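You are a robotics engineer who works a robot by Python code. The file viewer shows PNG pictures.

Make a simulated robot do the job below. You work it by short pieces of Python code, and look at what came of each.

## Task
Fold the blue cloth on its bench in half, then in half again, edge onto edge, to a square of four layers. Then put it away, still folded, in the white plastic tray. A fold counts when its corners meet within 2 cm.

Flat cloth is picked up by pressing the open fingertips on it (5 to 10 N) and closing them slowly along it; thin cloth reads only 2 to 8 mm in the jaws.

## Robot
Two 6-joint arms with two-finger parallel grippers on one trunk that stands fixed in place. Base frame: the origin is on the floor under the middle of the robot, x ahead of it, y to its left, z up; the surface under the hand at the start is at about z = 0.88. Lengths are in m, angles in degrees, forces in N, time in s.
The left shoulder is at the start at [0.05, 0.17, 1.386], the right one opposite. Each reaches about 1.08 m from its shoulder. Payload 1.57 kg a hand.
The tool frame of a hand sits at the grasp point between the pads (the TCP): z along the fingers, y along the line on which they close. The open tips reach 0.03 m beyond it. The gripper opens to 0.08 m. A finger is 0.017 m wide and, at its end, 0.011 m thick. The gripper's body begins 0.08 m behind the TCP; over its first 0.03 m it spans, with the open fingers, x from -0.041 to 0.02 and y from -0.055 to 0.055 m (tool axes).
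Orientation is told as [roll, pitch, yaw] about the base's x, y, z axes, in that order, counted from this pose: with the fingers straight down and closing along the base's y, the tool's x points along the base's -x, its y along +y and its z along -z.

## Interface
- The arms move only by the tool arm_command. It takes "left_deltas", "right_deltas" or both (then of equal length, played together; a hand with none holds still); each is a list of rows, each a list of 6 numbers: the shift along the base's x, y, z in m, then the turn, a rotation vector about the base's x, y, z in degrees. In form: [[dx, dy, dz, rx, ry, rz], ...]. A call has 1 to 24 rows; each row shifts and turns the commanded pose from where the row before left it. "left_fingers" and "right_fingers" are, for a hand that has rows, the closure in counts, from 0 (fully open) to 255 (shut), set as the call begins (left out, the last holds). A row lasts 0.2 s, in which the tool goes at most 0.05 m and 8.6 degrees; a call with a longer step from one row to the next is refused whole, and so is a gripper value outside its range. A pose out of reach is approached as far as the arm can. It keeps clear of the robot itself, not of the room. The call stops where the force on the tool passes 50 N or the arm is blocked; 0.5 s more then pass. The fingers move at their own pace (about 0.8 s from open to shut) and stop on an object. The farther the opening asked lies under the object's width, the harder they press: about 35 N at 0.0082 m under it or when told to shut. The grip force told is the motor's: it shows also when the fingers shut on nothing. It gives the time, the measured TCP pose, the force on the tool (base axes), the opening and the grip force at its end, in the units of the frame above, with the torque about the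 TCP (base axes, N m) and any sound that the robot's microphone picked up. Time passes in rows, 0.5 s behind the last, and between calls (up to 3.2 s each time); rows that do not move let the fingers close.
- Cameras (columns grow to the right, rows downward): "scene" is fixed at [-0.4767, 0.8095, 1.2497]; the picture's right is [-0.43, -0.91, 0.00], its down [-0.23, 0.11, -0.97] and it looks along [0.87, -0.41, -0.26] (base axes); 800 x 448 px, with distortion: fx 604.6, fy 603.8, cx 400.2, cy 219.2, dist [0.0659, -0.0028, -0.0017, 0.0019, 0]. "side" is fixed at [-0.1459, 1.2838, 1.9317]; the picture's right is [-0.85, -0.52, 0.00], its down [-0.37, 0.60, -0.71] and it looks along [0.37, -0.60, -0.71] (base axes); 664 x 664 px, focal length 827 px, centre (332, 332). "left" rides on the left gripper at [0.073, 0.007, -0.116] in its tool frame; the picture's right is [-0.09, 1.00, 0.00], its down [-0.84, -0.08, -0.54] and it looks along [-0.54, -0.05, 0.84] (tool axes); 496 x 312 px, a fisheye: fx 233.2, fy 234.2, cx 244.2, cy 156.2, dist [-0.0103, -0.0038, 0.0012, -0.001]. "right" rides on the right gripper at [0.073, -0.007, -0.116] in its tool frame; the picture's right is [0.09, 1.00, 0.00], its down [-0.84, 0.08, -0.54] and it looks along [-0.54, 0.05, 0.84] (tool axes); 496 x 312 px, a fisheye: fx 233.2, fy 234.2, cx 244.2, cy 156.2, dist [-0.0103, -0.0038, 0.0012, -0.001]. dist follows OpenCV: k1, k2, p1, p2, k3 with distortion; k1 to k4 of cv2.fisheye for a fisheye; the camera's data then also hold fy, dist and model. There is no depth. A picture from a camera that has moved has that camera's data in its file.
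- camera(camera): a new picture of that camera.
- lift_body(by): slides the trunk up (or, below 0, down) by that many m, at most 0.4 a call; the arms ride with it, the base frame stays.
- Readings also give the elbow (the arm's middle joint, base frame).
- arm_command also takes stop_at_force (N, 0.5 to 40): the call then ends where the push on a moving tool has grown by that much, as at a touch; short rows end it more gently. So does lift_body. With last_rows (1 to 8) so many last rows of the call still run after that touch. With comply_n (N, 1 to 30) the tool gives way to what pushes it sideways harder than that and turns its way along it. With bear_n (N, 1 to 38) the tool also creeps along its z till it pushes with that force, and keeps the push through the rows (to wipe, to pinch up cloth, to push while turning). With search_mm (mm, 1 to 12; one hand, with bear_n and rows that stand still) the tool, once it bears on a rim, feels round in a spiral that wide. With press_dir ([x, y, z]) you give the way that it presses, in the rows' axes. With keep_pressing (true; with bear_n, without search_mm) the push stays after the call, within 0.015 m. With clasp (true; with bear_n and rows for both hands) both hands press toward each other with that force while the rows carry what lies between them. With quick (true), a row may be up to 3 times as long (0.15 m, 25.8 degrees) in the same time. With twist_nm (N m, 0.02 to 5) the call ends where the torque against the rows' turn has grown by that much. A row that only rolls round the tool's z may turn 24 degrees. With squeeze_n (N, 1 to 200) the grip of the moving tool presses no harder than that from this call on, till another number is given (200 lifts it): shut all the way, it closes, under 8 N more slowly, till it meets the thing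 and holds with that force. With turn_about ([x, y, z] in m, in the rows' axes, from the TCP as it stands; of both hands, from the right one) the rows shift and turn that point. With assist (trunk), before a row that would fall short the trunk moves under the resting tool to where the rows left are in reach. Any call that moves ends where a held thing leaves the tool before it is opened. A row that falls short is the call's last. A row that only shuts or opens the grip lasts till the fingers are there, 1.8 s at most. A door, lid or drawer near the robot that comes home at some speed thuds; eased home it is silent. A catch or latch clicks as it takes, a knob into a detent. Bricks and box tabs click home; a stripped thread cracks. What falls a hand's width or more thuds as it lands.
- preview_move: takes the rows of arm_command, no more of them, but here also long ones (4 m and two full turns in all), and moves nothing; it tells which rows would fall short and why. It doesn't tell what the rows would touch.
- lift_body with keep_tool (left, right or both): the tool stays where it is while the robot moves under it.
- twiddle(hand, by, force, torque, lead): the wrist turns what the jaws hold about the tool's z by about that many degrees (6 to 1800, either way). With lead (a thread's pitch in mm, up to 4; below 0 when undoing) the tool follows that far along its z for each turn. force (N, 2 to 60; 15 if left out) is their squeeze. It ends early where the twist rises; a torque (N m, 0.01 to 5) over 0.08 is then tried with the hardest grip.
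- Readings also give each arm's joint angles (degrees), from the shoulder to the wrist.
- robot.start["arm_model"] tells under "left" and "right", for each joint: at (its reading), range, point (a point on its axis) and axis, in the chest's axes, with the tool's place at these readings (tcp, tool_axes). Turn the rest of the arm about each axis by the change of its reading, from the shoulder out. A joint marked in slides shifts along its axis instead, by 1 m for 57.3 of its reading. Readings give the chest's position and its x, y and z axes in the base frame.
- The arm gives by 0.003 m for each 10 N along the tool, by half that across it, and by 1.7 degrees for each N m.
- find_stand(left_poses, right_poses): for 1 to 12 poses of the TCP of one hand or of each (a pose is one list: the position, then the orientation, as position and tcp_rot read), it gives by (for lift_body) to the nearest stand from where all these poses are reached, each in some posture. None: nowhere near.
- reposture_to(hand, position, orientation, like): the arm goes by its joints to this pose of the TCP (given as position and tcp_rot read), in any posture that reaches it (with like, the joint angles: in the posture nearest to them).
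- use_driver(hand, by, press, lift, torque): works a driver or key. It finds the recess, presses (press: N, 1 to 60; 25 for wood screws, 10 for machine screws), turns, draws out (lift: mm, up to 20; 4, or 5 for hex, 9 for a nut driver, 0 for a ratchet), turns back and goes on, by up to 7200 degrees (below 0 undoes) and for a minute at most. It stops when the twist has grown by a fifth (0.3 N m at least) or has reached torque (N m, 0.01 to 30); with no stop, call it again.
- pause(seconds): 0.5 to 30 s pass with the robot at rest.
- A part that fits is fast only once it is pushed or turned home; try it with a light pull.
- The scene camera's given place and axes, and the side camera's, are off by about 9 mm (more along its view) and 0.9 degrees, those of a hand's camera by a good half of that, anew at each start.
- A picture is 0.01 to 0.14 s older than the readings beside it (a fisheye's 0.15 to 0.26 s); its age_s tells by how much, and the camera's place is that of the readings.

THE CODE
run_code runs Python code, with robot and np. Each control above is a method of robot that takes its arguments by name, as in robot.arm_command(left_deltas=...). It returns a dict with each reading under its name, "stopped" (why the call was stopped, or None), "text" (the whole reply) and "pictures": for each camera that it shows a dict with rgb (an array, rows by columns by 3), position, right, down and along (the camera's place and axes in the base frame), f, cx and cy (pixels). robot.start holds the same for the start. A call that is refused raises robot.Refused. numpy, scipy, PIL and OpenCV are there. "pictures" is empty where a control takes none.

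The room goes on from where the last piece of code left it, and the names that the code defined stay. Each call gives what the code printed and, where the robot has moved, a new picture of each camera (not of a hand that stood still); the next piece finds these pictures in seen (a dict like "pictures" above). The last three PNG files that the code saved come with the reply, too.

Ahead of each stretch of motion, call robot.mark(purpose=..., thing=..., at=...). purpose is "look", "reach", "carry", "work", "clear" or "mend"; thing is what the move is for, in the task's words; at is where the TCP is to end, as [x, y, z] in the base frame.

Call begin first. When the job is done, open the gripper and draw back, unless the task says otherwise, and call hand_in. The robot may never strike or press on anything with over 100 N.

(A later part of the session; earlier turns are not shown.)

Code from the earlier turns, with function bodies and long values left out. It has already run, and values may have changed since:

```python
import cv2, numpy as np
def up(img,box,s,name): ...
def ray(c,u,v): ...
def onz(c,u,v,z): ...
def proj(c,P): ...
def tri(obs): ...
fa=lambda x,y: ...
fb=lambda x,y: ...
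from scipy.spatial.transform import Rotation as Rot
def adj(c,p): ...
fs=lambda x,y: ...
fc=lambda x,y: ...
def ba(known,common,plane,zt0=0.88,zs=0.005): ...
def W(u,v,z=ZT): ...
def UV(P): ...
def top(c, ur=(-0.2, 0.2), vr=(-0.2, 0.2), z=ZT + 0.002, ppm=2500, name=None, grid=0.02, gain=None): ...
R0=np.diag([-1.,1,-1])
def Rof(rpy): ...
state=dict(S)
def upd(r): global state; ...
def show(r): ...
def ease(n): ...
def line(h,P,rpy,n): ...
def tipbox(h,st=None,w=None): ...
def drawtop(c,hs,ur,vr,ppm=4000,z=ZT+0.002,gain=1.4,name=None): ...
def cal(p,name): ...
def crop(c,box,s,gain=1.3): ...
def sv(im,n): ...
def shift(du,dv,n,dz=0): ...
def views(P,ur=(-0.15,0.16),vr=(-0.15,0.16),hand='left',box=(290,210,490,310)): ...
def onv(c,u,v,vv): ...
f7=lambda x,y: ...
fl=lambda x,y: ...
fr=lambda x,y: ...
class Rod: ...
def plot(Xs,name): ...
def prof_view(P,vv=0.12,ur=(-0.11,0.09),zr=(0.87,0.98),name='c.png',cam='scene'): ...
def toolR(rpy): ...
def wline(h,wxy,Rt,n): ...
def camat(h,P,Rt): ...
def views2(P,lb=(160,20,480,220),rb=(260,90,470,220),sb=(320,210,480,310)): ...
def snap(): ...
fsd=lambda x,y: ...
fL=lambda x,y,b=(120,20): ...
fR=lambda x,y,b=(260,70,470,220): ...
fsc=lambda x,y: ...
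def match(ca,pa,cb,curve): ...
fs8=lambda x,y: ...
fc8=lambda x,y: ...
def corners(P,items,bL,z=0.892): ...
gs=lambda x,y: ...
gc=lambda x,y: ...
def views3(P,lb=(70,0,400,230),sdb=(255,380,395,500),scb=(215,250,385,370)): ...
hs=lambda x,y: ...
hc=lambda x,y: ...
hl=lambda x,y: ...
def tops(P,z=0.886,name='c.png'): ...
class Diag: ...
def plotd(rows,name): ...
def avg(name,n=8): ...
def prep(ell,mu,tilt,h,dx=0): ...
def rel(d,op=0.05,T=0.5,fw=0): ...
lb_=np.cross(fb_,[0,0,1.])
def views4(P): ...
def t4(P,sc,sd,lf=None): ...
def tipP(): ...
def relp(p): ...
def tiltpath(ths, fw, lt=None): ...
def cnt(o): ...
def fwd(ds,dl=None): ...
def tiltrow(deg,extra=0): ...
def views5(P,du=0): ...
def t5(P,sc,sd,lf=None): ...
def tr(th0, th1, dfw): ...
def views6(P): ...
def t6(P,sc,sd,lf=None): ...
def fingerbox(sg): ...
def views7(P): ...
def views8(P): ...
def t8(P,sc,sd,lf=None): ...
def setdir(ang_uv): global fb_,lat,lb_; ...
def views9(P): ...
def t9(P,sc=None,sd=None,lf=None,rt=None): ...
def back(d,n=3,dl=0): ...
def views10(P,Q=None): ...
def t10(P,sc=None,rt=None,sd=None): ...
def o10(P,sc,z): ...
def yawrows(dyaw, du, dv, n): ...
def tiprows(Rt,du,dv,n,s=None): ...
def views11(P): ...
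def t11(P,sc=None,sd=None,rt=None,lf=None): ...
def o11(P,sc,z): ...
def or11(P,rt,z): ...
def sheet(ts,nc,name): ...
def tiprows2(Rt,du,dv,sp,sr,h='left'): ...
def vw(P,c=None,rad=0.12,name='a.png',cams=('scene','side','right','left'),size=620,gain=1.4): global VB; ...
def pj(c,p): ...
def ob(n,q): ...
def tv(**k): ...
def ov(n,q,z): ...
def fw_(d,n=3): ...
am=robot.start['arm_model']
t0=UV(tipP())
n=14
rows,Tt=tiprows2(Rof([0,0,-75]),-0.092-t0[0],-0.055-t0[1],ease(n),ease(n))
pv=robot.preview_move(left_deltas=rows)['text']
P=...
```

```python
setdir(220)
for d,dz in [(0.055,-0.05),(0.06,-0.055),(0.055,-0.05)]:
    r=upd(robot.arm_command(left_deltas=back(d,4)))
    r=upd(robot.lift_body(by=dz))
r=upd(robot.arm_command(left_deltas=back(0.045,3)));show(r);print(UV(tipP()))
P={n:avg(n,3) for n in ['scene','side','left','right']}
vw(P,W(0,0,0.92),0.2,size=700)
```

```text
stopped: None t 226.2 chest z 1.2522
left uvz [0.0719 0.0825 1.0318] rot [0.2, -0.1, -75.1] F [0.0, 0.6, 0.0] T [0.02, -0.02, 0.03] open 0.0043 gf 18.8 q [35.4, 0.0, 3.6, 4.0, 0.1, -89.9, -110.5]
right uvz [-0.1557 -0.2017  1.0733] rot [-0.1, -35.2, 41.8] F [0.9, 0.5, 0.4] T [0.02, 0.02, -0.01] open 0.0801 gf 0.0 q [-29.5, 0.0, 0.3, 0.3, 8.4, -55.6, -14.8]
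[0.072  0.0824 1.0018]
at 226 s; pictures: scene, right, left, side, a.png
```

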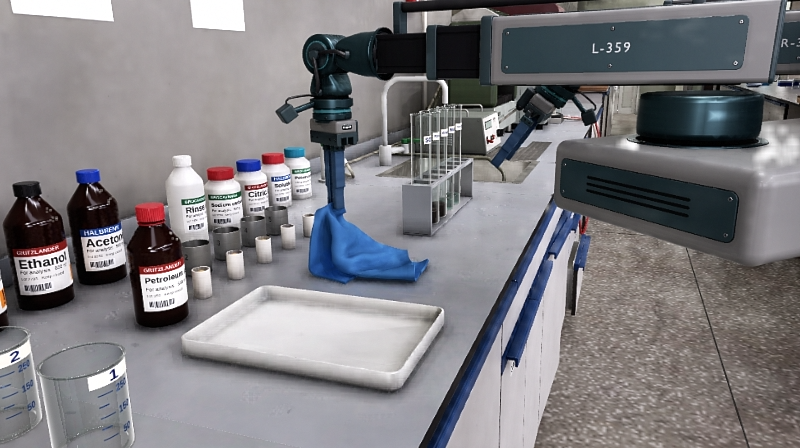

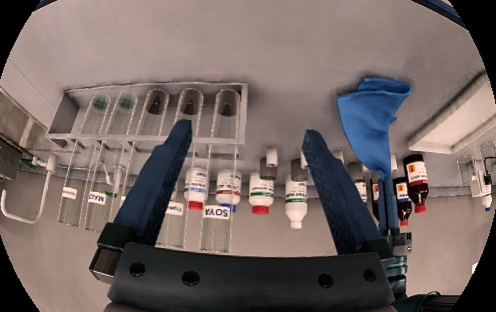

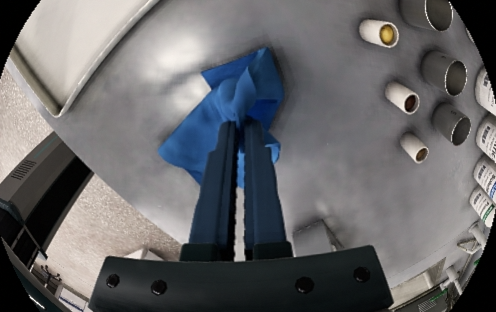

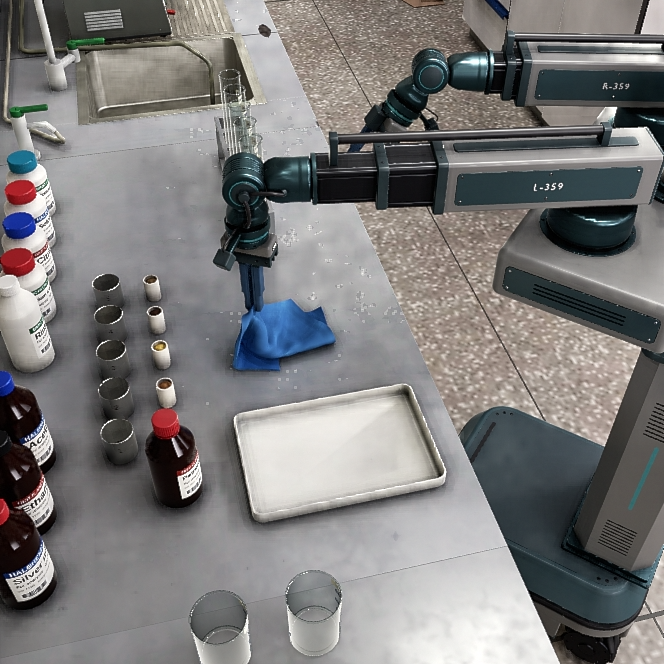

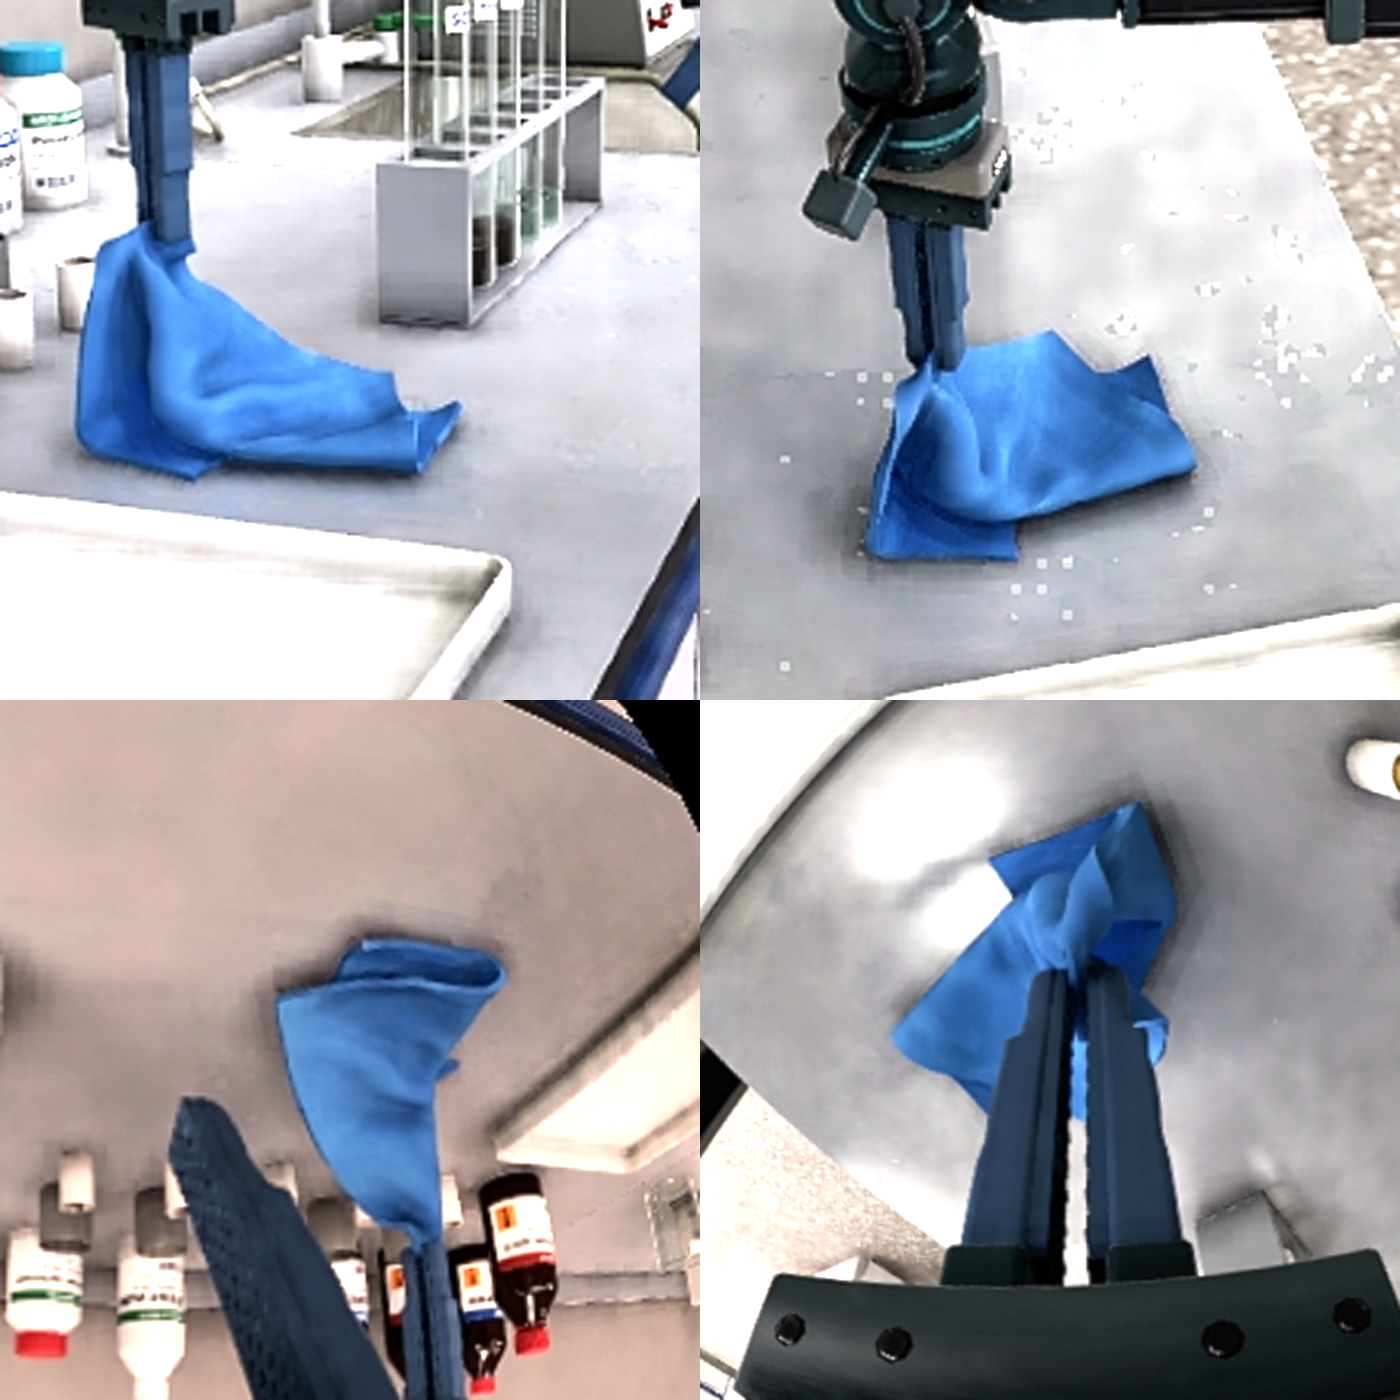

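```python
for nm,k in [('c4',dict(scene=(392,372),side=(1052,330),right=(277,993))),('c3',dict(scene=(461,402),side=(1150,357),right=(362,940))),('c2',dict(scene=(193,481),side=(1018,560),left=(989,860))),('fold',dict(scene=(420,470),side=(1196,466),right=(503,975),left=(892,1035)))]:
    p,e=tv(**k);print(nm,p,e)
P={n:avg(n,8) for n in ['scene','side','left','right']}
a=top(cal(P,'side'),(-0.13,0.14),(-0.1,0.17),z=0.884,ppm=3200,gain=1.4);b=top(P['right'],(-0.13,0.14),(-0.1,0.17),z=0.884,ppm=3200,gain=1.8)
sv(np.hstack([a,b]),'b.png')
sv(crop(P['right'],(325,65,425,145),10,1.9),'c.png')
```

```text
c4 [-0.0056 -0.0458  0.8943] [0.0009, 0.0011, 0.0017]
c3 [-0.0585 -0.0186  0.8912] [0.001, 0.001, 0.0002]
c2 [0.038  0.121  0.8804] [0.0005, 0.0008, 0.0004]
fold [-0.0688  0.0742  0.8901] [0.0057, 0.0004, 0.0055, 0.0018]
at 226 s; pictures: b.png, c.png
```

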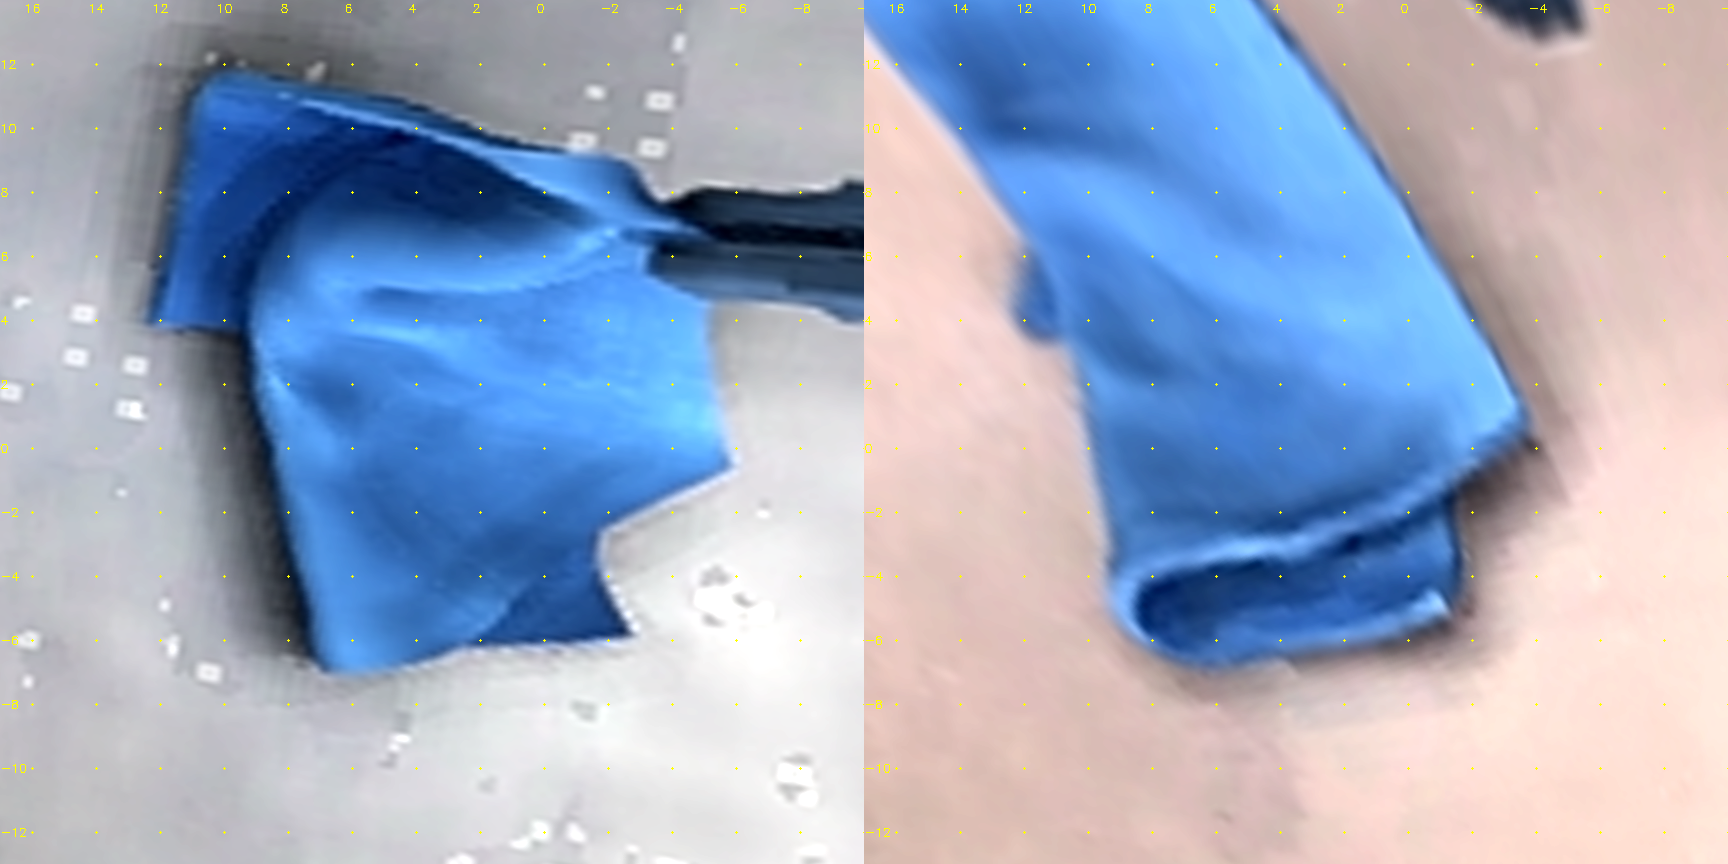

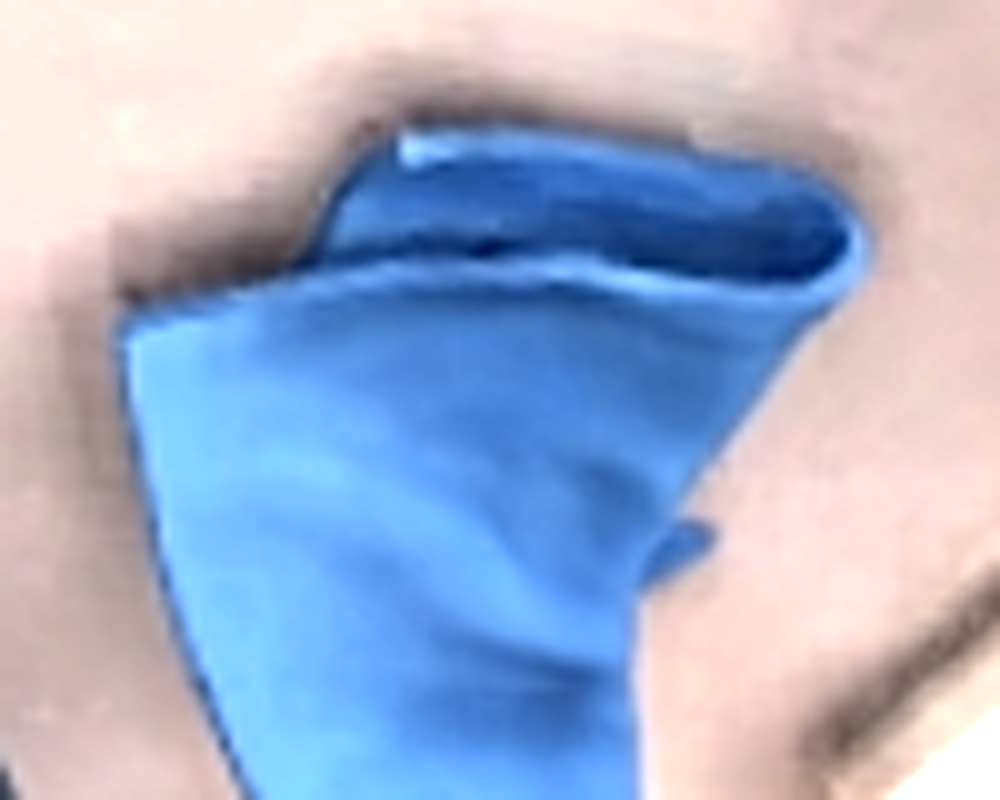

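```python
def tipH(h):
    return np.array(state[h+'_position'])+0.03*(Rof(state[h+'_tcp_rot']).as_matrix()@R0)[:,2]
def Rax(closing_uv,tilt=0,tdir=0):
    """tool turned so that its +y (closing) axis points along closing_uv (deg, bench frame); fingers lean by tilt toward tdir"""
    R=Rot.from_rotvec([0,0,np.radians(closing_uv+41.4-90)])
    a=np.radians(tdir+41.4);ax=np.cross([np.cos(a),np.sin(a),0],[0,0,1.])
    return Rot.from_rotvec(ax*np.radians(tilt))*R
def goto(h,Rt,u,v,n,sp=None,sr=None):
    t0=UV(tipH(h));return tiprows2(Rt,u-t0[0],v-t0[1],ease(n) if sp is None else sp,ease(n) if sr is None else sr,h)
n=13
ld,Tl=goto('left',Rax(38,24,218),0.085,0.112,n)
rd,Tr=goto('right',Rax(85),-0.005,-0.03,n)
print(Rax(38).as_euler('xyz',degrees=True),Tl[-1],Tr[-1])
pv=robot.preview_move(left_deltas=ld,right_deltas=rd)['text'];print(pv)
if 'every row' in pv:
    robot.mark(purpose="mend",thing="blue cloth",at=[float(x) for x in W(-0.005,-0.03,0.912)])
    r=upd(robot.arm_command(left_deltas=ld,right_deltas=rd,right_fingers=cnt(0.034)));show(r)
    r=upd(robot.lift_body(by=-0.07));show(r);print(UV(tipH('left')),UV(tipH('right')))
    P={n:avg(n,5) for n in ['scene','side','left','right']}
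    vw(P,W(0.01,0.01,0.9),0.15,size=700)
```

```text
[  0.    0.  -10.6] [0.085  0.112  1.0234] [-0.005  -0.03    1.0031]
every row is in reach
stopped: None t 229.8 chest z 1.2529
left uvz [0.0951 0.1196 1.051 ] rot [-24.2, 0.3, -10.7] F [0.2, -0.3, -0.8] T [0.01, -0.04, -0.04] open 0.0042 gf 18.4 q [44.6, 0.0, 6.3, 6.7, 14.0, -109.8, -52.9]
right uvz [-0.0044 -0.0295  1.0324] rot [-0.3, -0.2, 36.6] F [0.7, 0.1, -0.6] T [0.0, -0.03, 0.01] open 0.034 gf 0.0 q [-48.9, 0.0, 8.1, 8.1, -0.3, -89.8, 12.3]
stopped: None t 231.2 chest z 1.1825
left uvz [0.0944 0.1185 0.981 ] rot [-24.2, 0.3, -10.7] F [0.7, -0.9, -0.9] T [0.04, -0.03, -0.04] open 0.0042 gf 18.4 q [44.6, 0.0, 6.3, 6.7, 14.1, -109.8, -52.9]
right uvz [-0.0056 -0.0287  0.9633] rot [-0.3, -0.2, 36.6] F [0.3, 0.4, -0.2] T [-0.01, -0.04, -0.04] open 0.034 gf 0.1 q [-48.9, 0.0, 8.1, 8.1, -0.3, -89.8, 12.3]
[0.0846 0.111  0.9536] [-0.0055 -0.0289  0.9333]
at 231 s; pictures: scene, right, left, side, a.png
```

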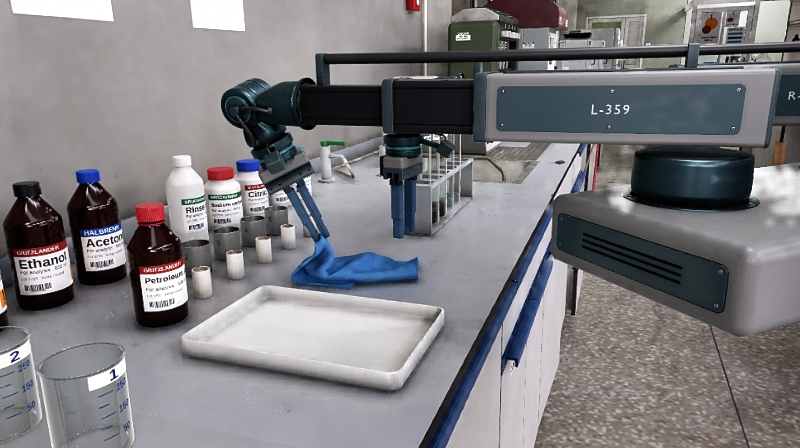

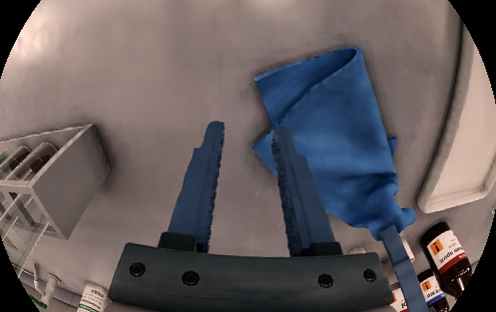

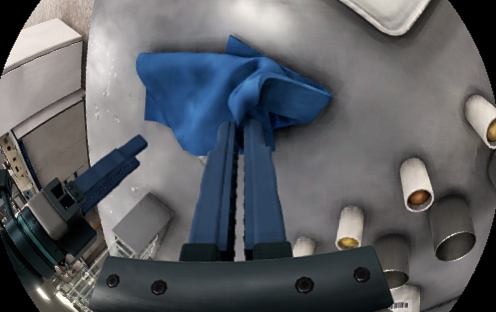

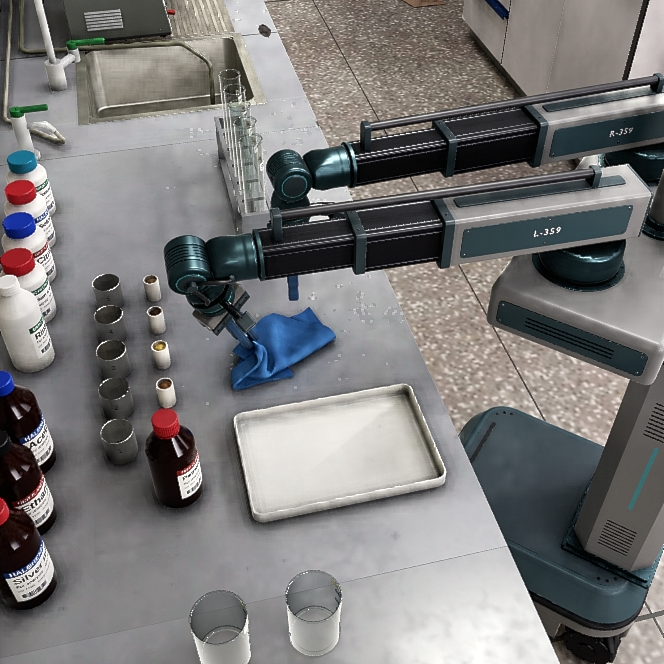

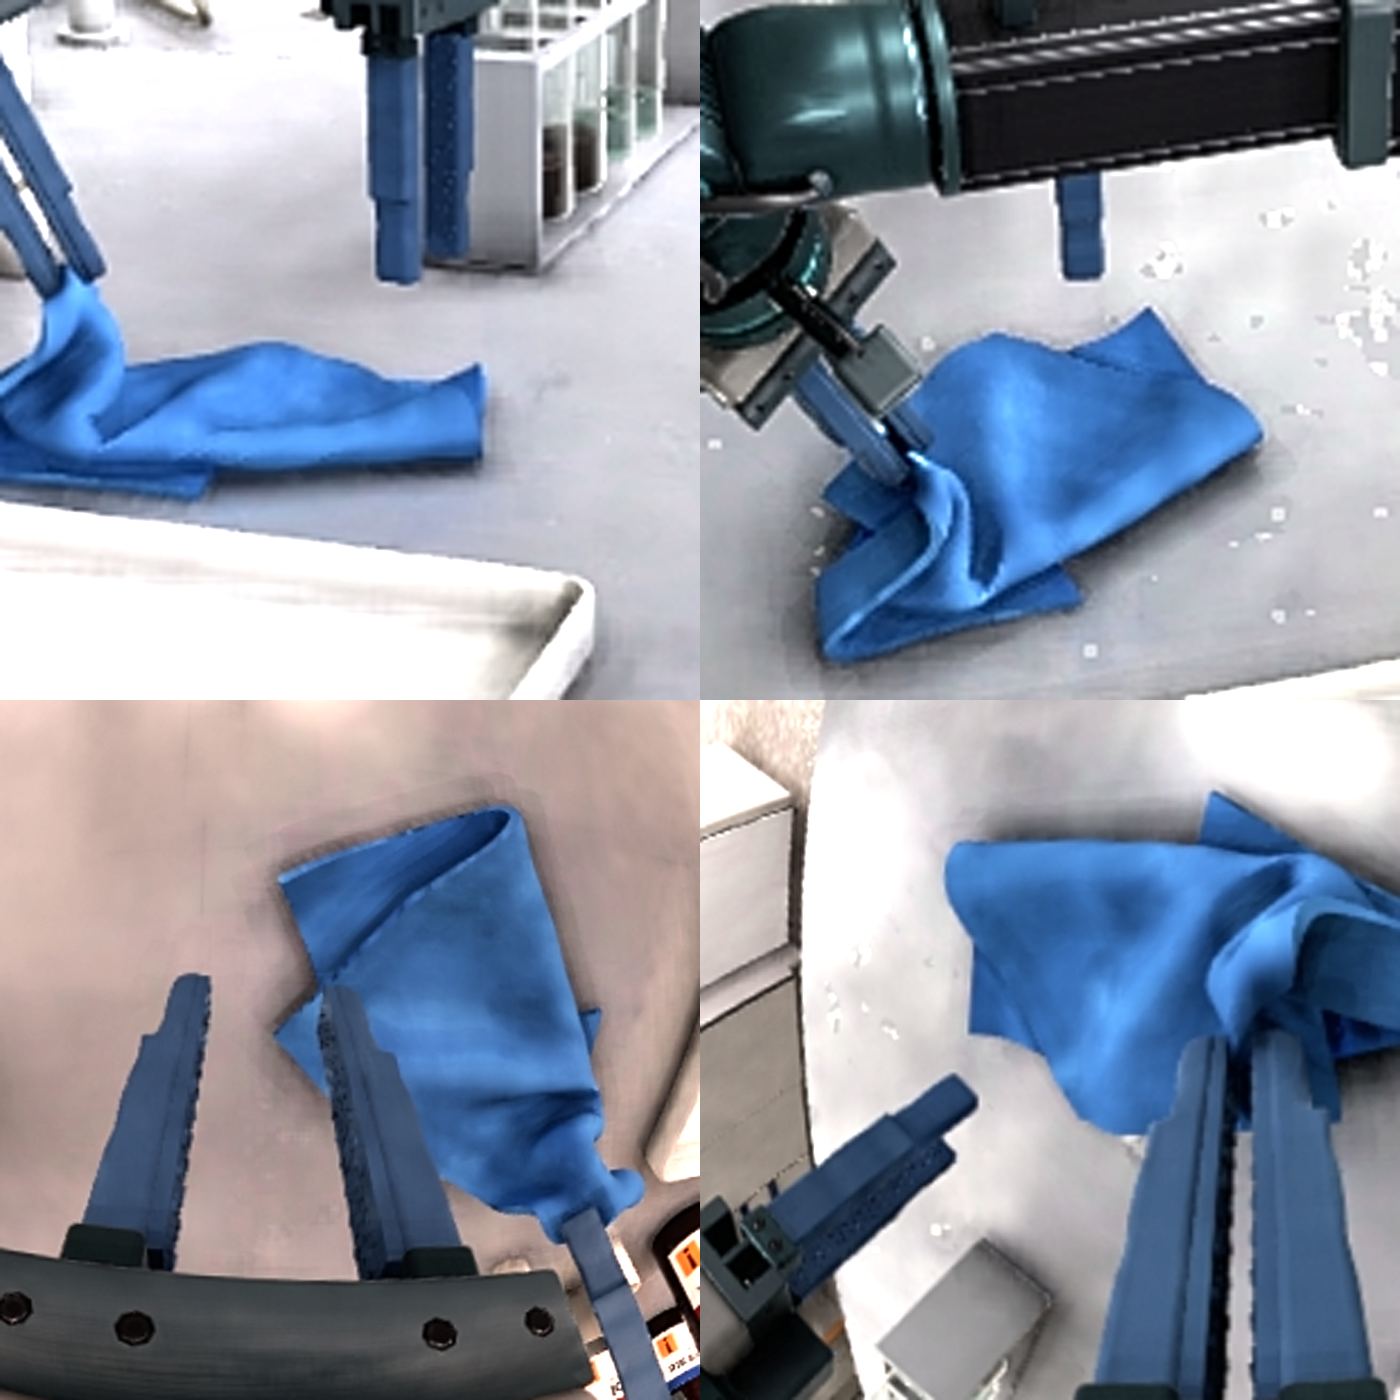

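```python
print(ov('right',(274,1034),0.881),ov('right',(274,1034),0.885))
a=top(P['right'],(-0.06,0.12),(-0.07,0.11),z=0.883,ppm=4500,gain=1.9,grid=0.01);b=top(cal(P,'side'),(-0.06,0.12),(-0.07,0.11),z=0.883,ppm=4500,gain=1.4,grid=0.01)
sv(np.hstack([a,b]),'b.png')
sv(crop(P['right'],(235,90,355,240),6,2.0),'c.png')
print(tv(scene=(275,342),side=(995,333)))
```

```text
[ 0.0389 -0.019   0.881 ] [ 0.0365 -0.0192  0.885 ]
(array([0.0392, 0.0114, 0.9083]), [0.008, 0.008])
at 231 s; pictures: b.png, c.png
```

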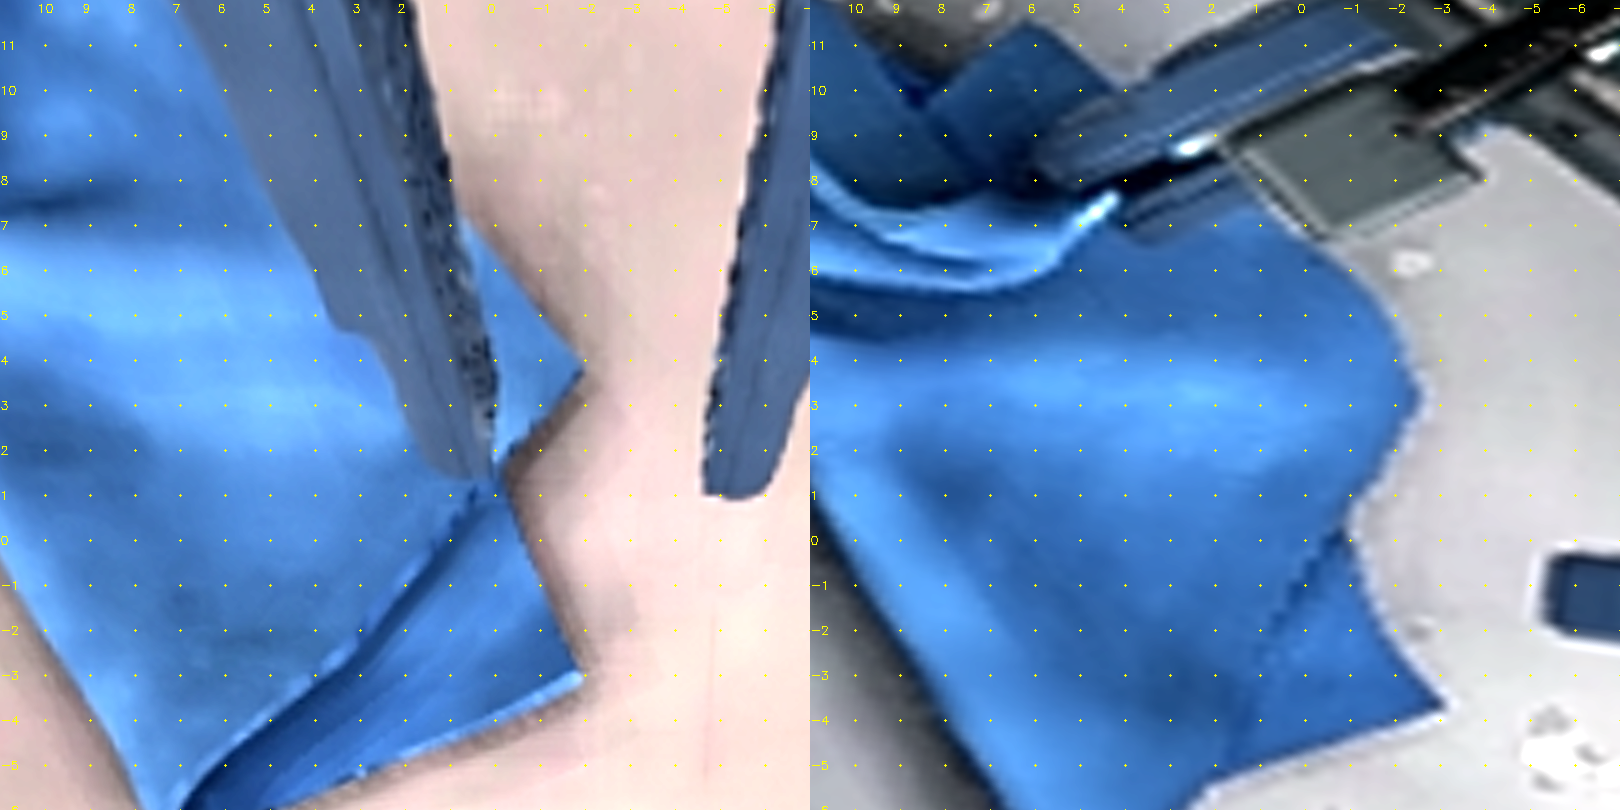

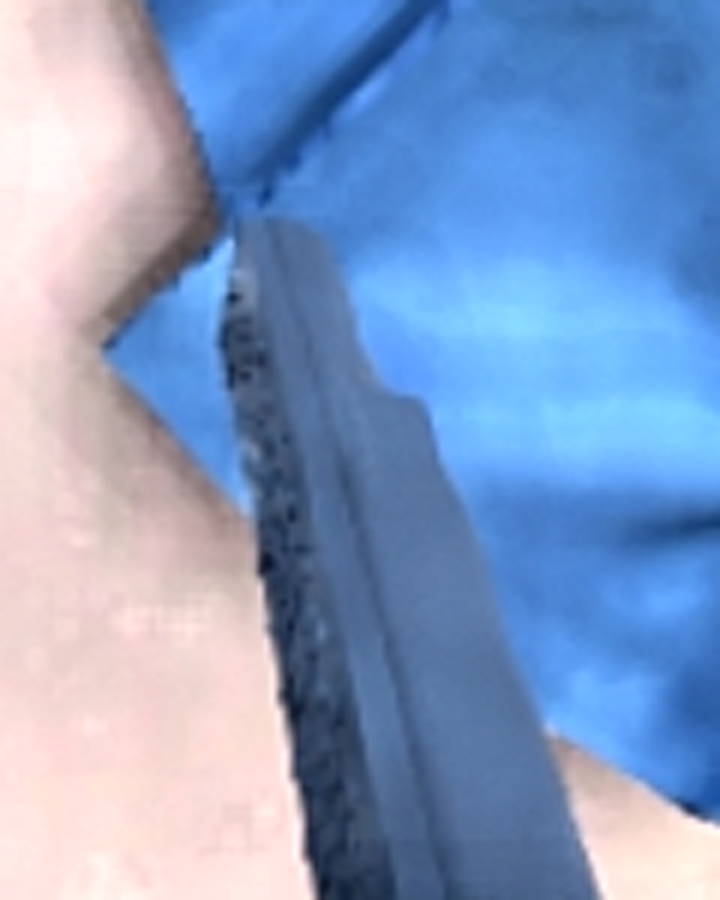

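```python
rd,Tr=goto('right',Rax(88,4,88),0.038,0.003,5)
robot.mark(purpose="mend",thing="blue cloth",at=[float(x) for x in W(0.038,0.001,0.914)])
r=upd(robot.arm_command(right_deltas=rd,right_fingers=cnt(0.034)));show(r)
r=upd(robot.lift_body(by=-0.036));show(r);print(UV(tipH('left')),UV(tipH('right')))
P={n:avg(n,4) for n in ['scene','side','left','right']}
vw(P,W(0.04,0.01,0.89),0.08,size=620)
def fbox(h,sg):
    p=np.array(state[h+'_position']);R=Rof(state[h+'_tcp_rot']).as_matrix()@R0;o=state[h+'_opening']
    return np.array([p+0.03*R[:,2]+sg*R[:,1]*(o/2+a)+R[:,0]*b for a,b in((0,-0.0085),(0.011,-0.0085),(0.011,0.0085),(0,0.0085))])
def topf(cam,ur,vr,z,ppm,hs,gain=1.8,grid=0.01):
    a=top(cam,ur,vr,z=z,ppm=ppm,gain=gain,grid=grid)
    for h in hs:
        for sg in(1,-1):
            q=np.array([[(vr[1]-UV(p)[1])*ppm,(ur[1]-UV(p)[0])*ppm] for p in fbox(h,sg)]).astype(np.int32);cv2.polylines(a,[q],True,(255,0,0),2)
    return a
sv(topf(P['right'],(-0.02,0.1),(-0.06,0.06),0.883,6000,['right']),'b.png')
```

```text
stopped: None t 232.5 chest z 1.1824
left uvz [0.0946 0.1184 0.9808] rot [-24.2, 0.3, -10.7] F [-0.6, -0.5, -0.3] T [0.05, -0.01, -0.04] open 0.0042 gf 18.6 q [44.6, 0.0, 6.3, 6.7, 14.1, -109.8, -52.9]
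right uvz [ 0.0392 -0.0004  0.9627] rot [4.3, 0.3, 39.1] F [-0.4, -0.5, 0.0] T [-0.03, 0.0, 0.01] open 0.034 gf 0.0 q [-49.3, 0.0, 9.4, 9.4, 4.3, -89.4, 10.2]
stopped: None t 233.6 chest z 1.1471
left uvz [0.0943 0.1188 0.9452] rot [-24.2, 0.3, -10.7] F [-0.3, -0.3, 1.3] T [0.02, -0.01, -0.07] open 0.0042 gf 18.1 q [44.6, 0.0, 6.2, 6.6, 14.0, -109.8, -52.9]
right uvz [0.039  0.002  0.9265] rot [4.3, 0.2, 39.1] F [-0.6, 0.8, 0.0] T [0.0, -0.01, -0.01] open 0.034 gf 0.2 q [-49.4, 0.0, 9.4, 9.4, 4.3, -89.3, 10.2]
[0.0845 0.1114 0.9178] [0.039  0.0043 0.8966]
at 234 s; pictures: scene, right, left, side, a.png, b.png
```

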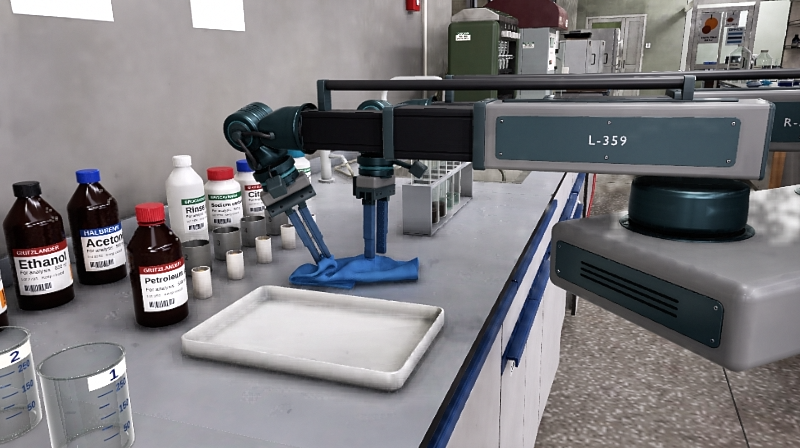

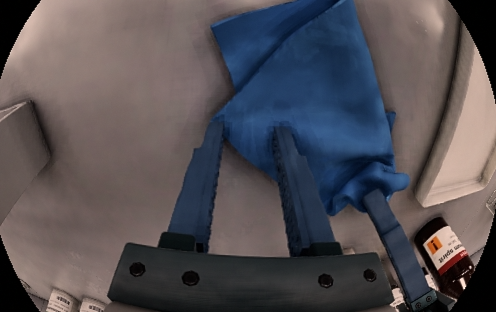

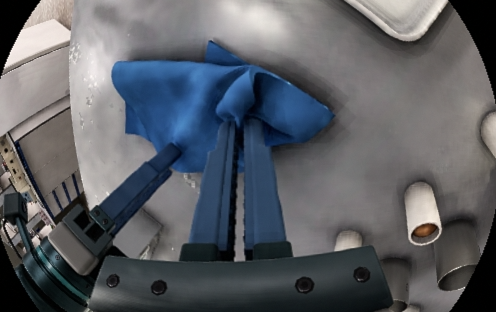

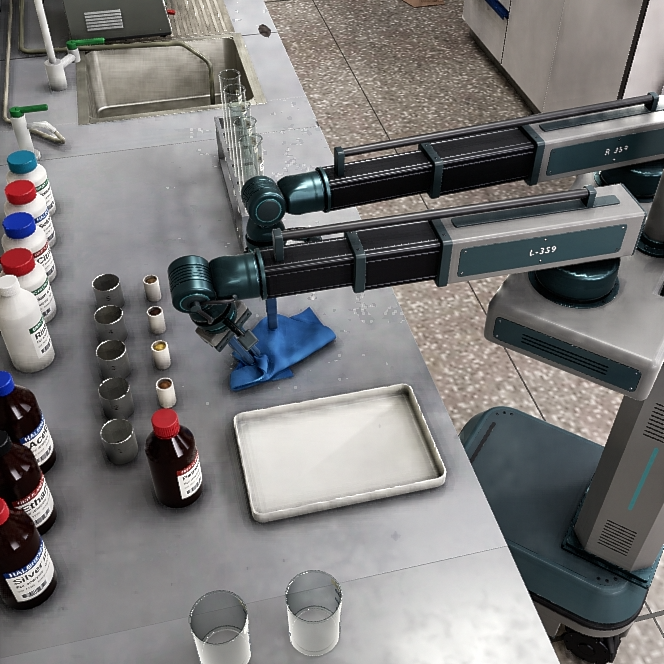

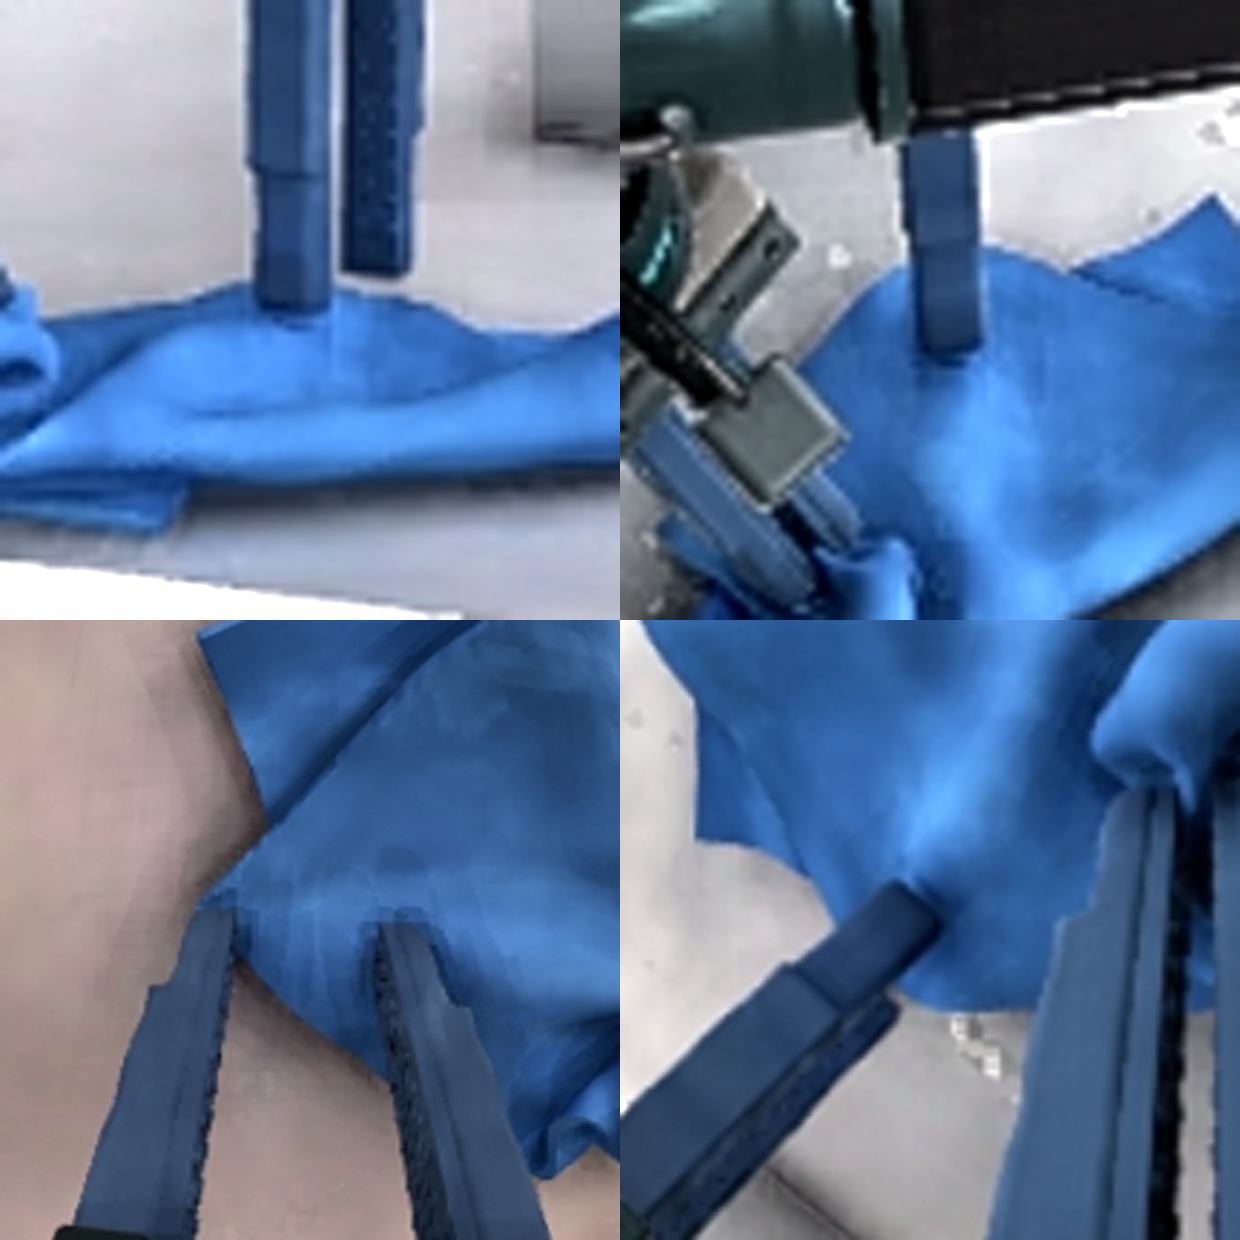

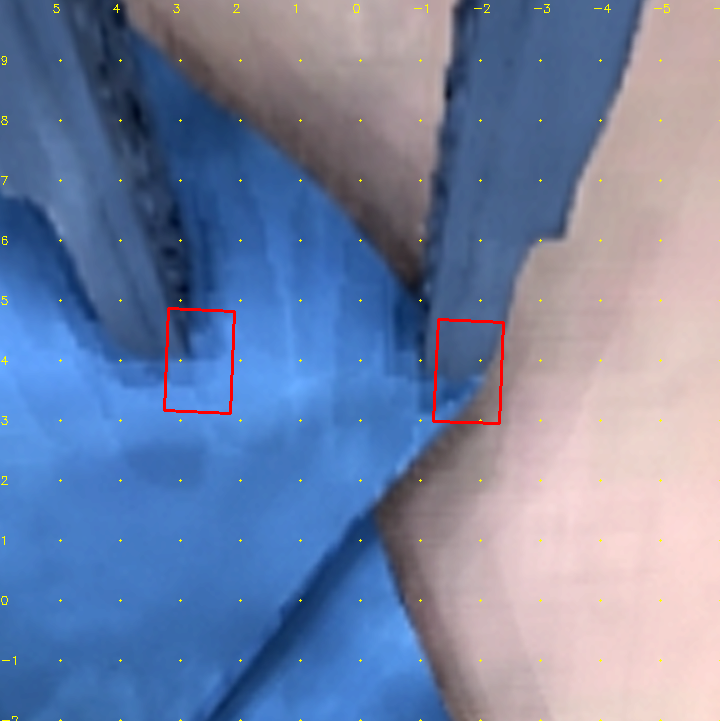

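```python
r=upd(robot.lift_body(by=-0.016,stop_at_force=5));show(r);print(UV(tipH('left')),UV(tipH('right')))
setdir(88)
T=np.array(r['right_wrist_torque']);F=np.array(r['right_contact_force']);print('lever toward inner',(T@lb_)/F[2])
```

```text
stopped: the force on the tool changed by as much as was asked; the commanded pose is now the measured one t 235.1 chest z 1.1358
left uvz [0.0947 0.1188 0.9334] rot [-24.2, 0.3, -10.7] F [0.4, -0.5, 1.4] T [-0.02, 0.0, -0.04] open 0.0042 gf 18.3 q [44.6, 0.0, 6.3, 6.7, 14.1, -109.8, -52.9]
right uvz [0.0376 0.0011 0.9161] rot [4.5, 0.1, 39.1] F [-0.2, 0.5, 5.4] T [0.09, 0.04, 0.0] open 0.034 gf 0.0 q [-49.3, 0.0, 9.4, 9.4, 4.5, -89.3, 10.2]
[0.0849 0.1113 0.906 ] [0.0377 0.0034 0.8862]
lever toward inner 0.017580600396824495
at 235 s; pictures: scene, right, left, side
```

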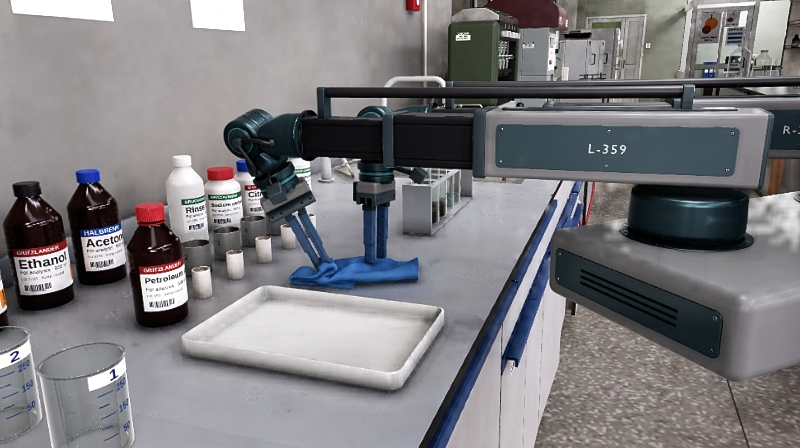

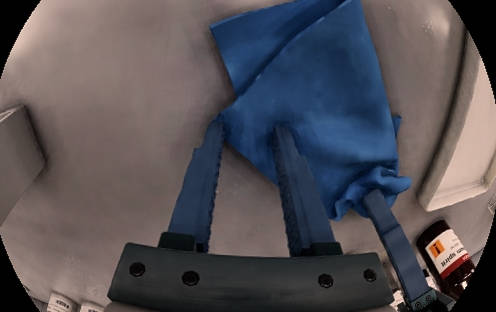

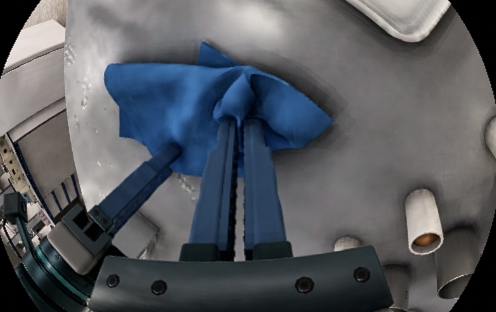

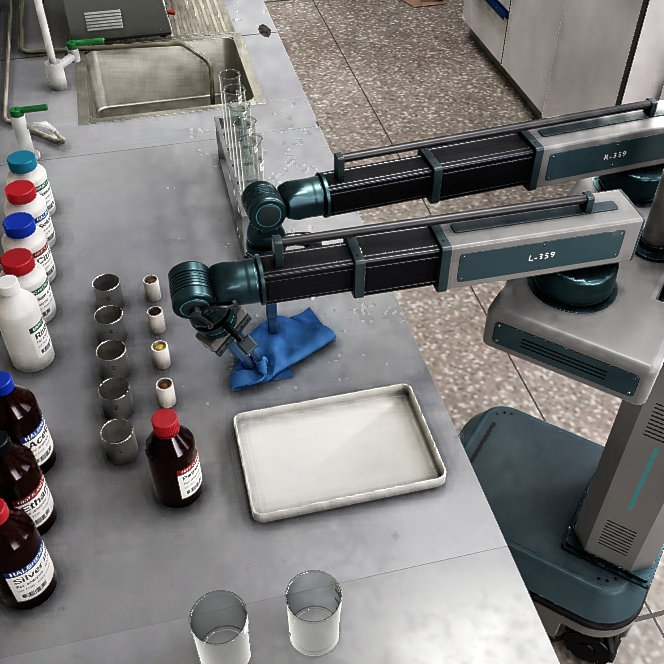

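```python
r=upd(robot.arm_command(right_deltas=[tr(4.5,7.7,0)]));show(r)
r=upd(robot.lift_body(by=-0.005,stop_at_force=max(2.0,6.0-r['right_contact_force'][2])));show(r);print(UV(tipH('right')))
T=np.array(r['right_wrist_torque']);F=np.array(r['right_contact_force']);print('lever toward inner',(T@lb_)/F[2])
```

```text
stopped: None t 235.7 chest z 1.1357
left uvz [0.0948 0.1188 0.9332] rot [-24.2, 0.3, -10.7] F [0.4, 0.1, 0.5] T [0.01, -0.06, -0.04] open 0.0042 gf 18.8 q [44.6, 0.0, 6.3, 6.7, 14.0, -109.8, -52.9]
right uvz [ 0.0398 -0.0004  0.9163] rot [7.5, 0.0, 39.0] F [0.8, -0.4, 1.6] T [-0.02, -0.05, -0.01] open 0.034 gf 0.0 q [-48.3, 0.0, 9.3, 9.3, 7.4, -88.7, 9.1]
stopped: the force on the tool changed by as much as was asked; the commanded pose is now the measured one t 236.6 chest z 1.1348
left uvz [0.0949 0.1199 0.9324] rot [-24.2, 0.3, -10.7] F [0.4, 0.5, 0.8] T [0.01, -0.03, -0.05] open 0.0042 gf 17.9 q [44.6, 0.0, 6.3, 6.7, 14.1, -109.8, -52.9]
right uvz [ 0.0382 -0.0007  0.9155] rot [7.3, 0.0, 39.1] F [-0.2, 0.5, 8.8] T [-0.03, -0.02, 0.0] open 0.0337 gf 0.1 q [-48.3, 0.0, 9.3, 9.4, 7.1, -88.7, 9.2]
[0.0383 0.0031 0.8857]
lever toward inner -0.004076888348746122
at 237 s; pictures: scene, side
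```

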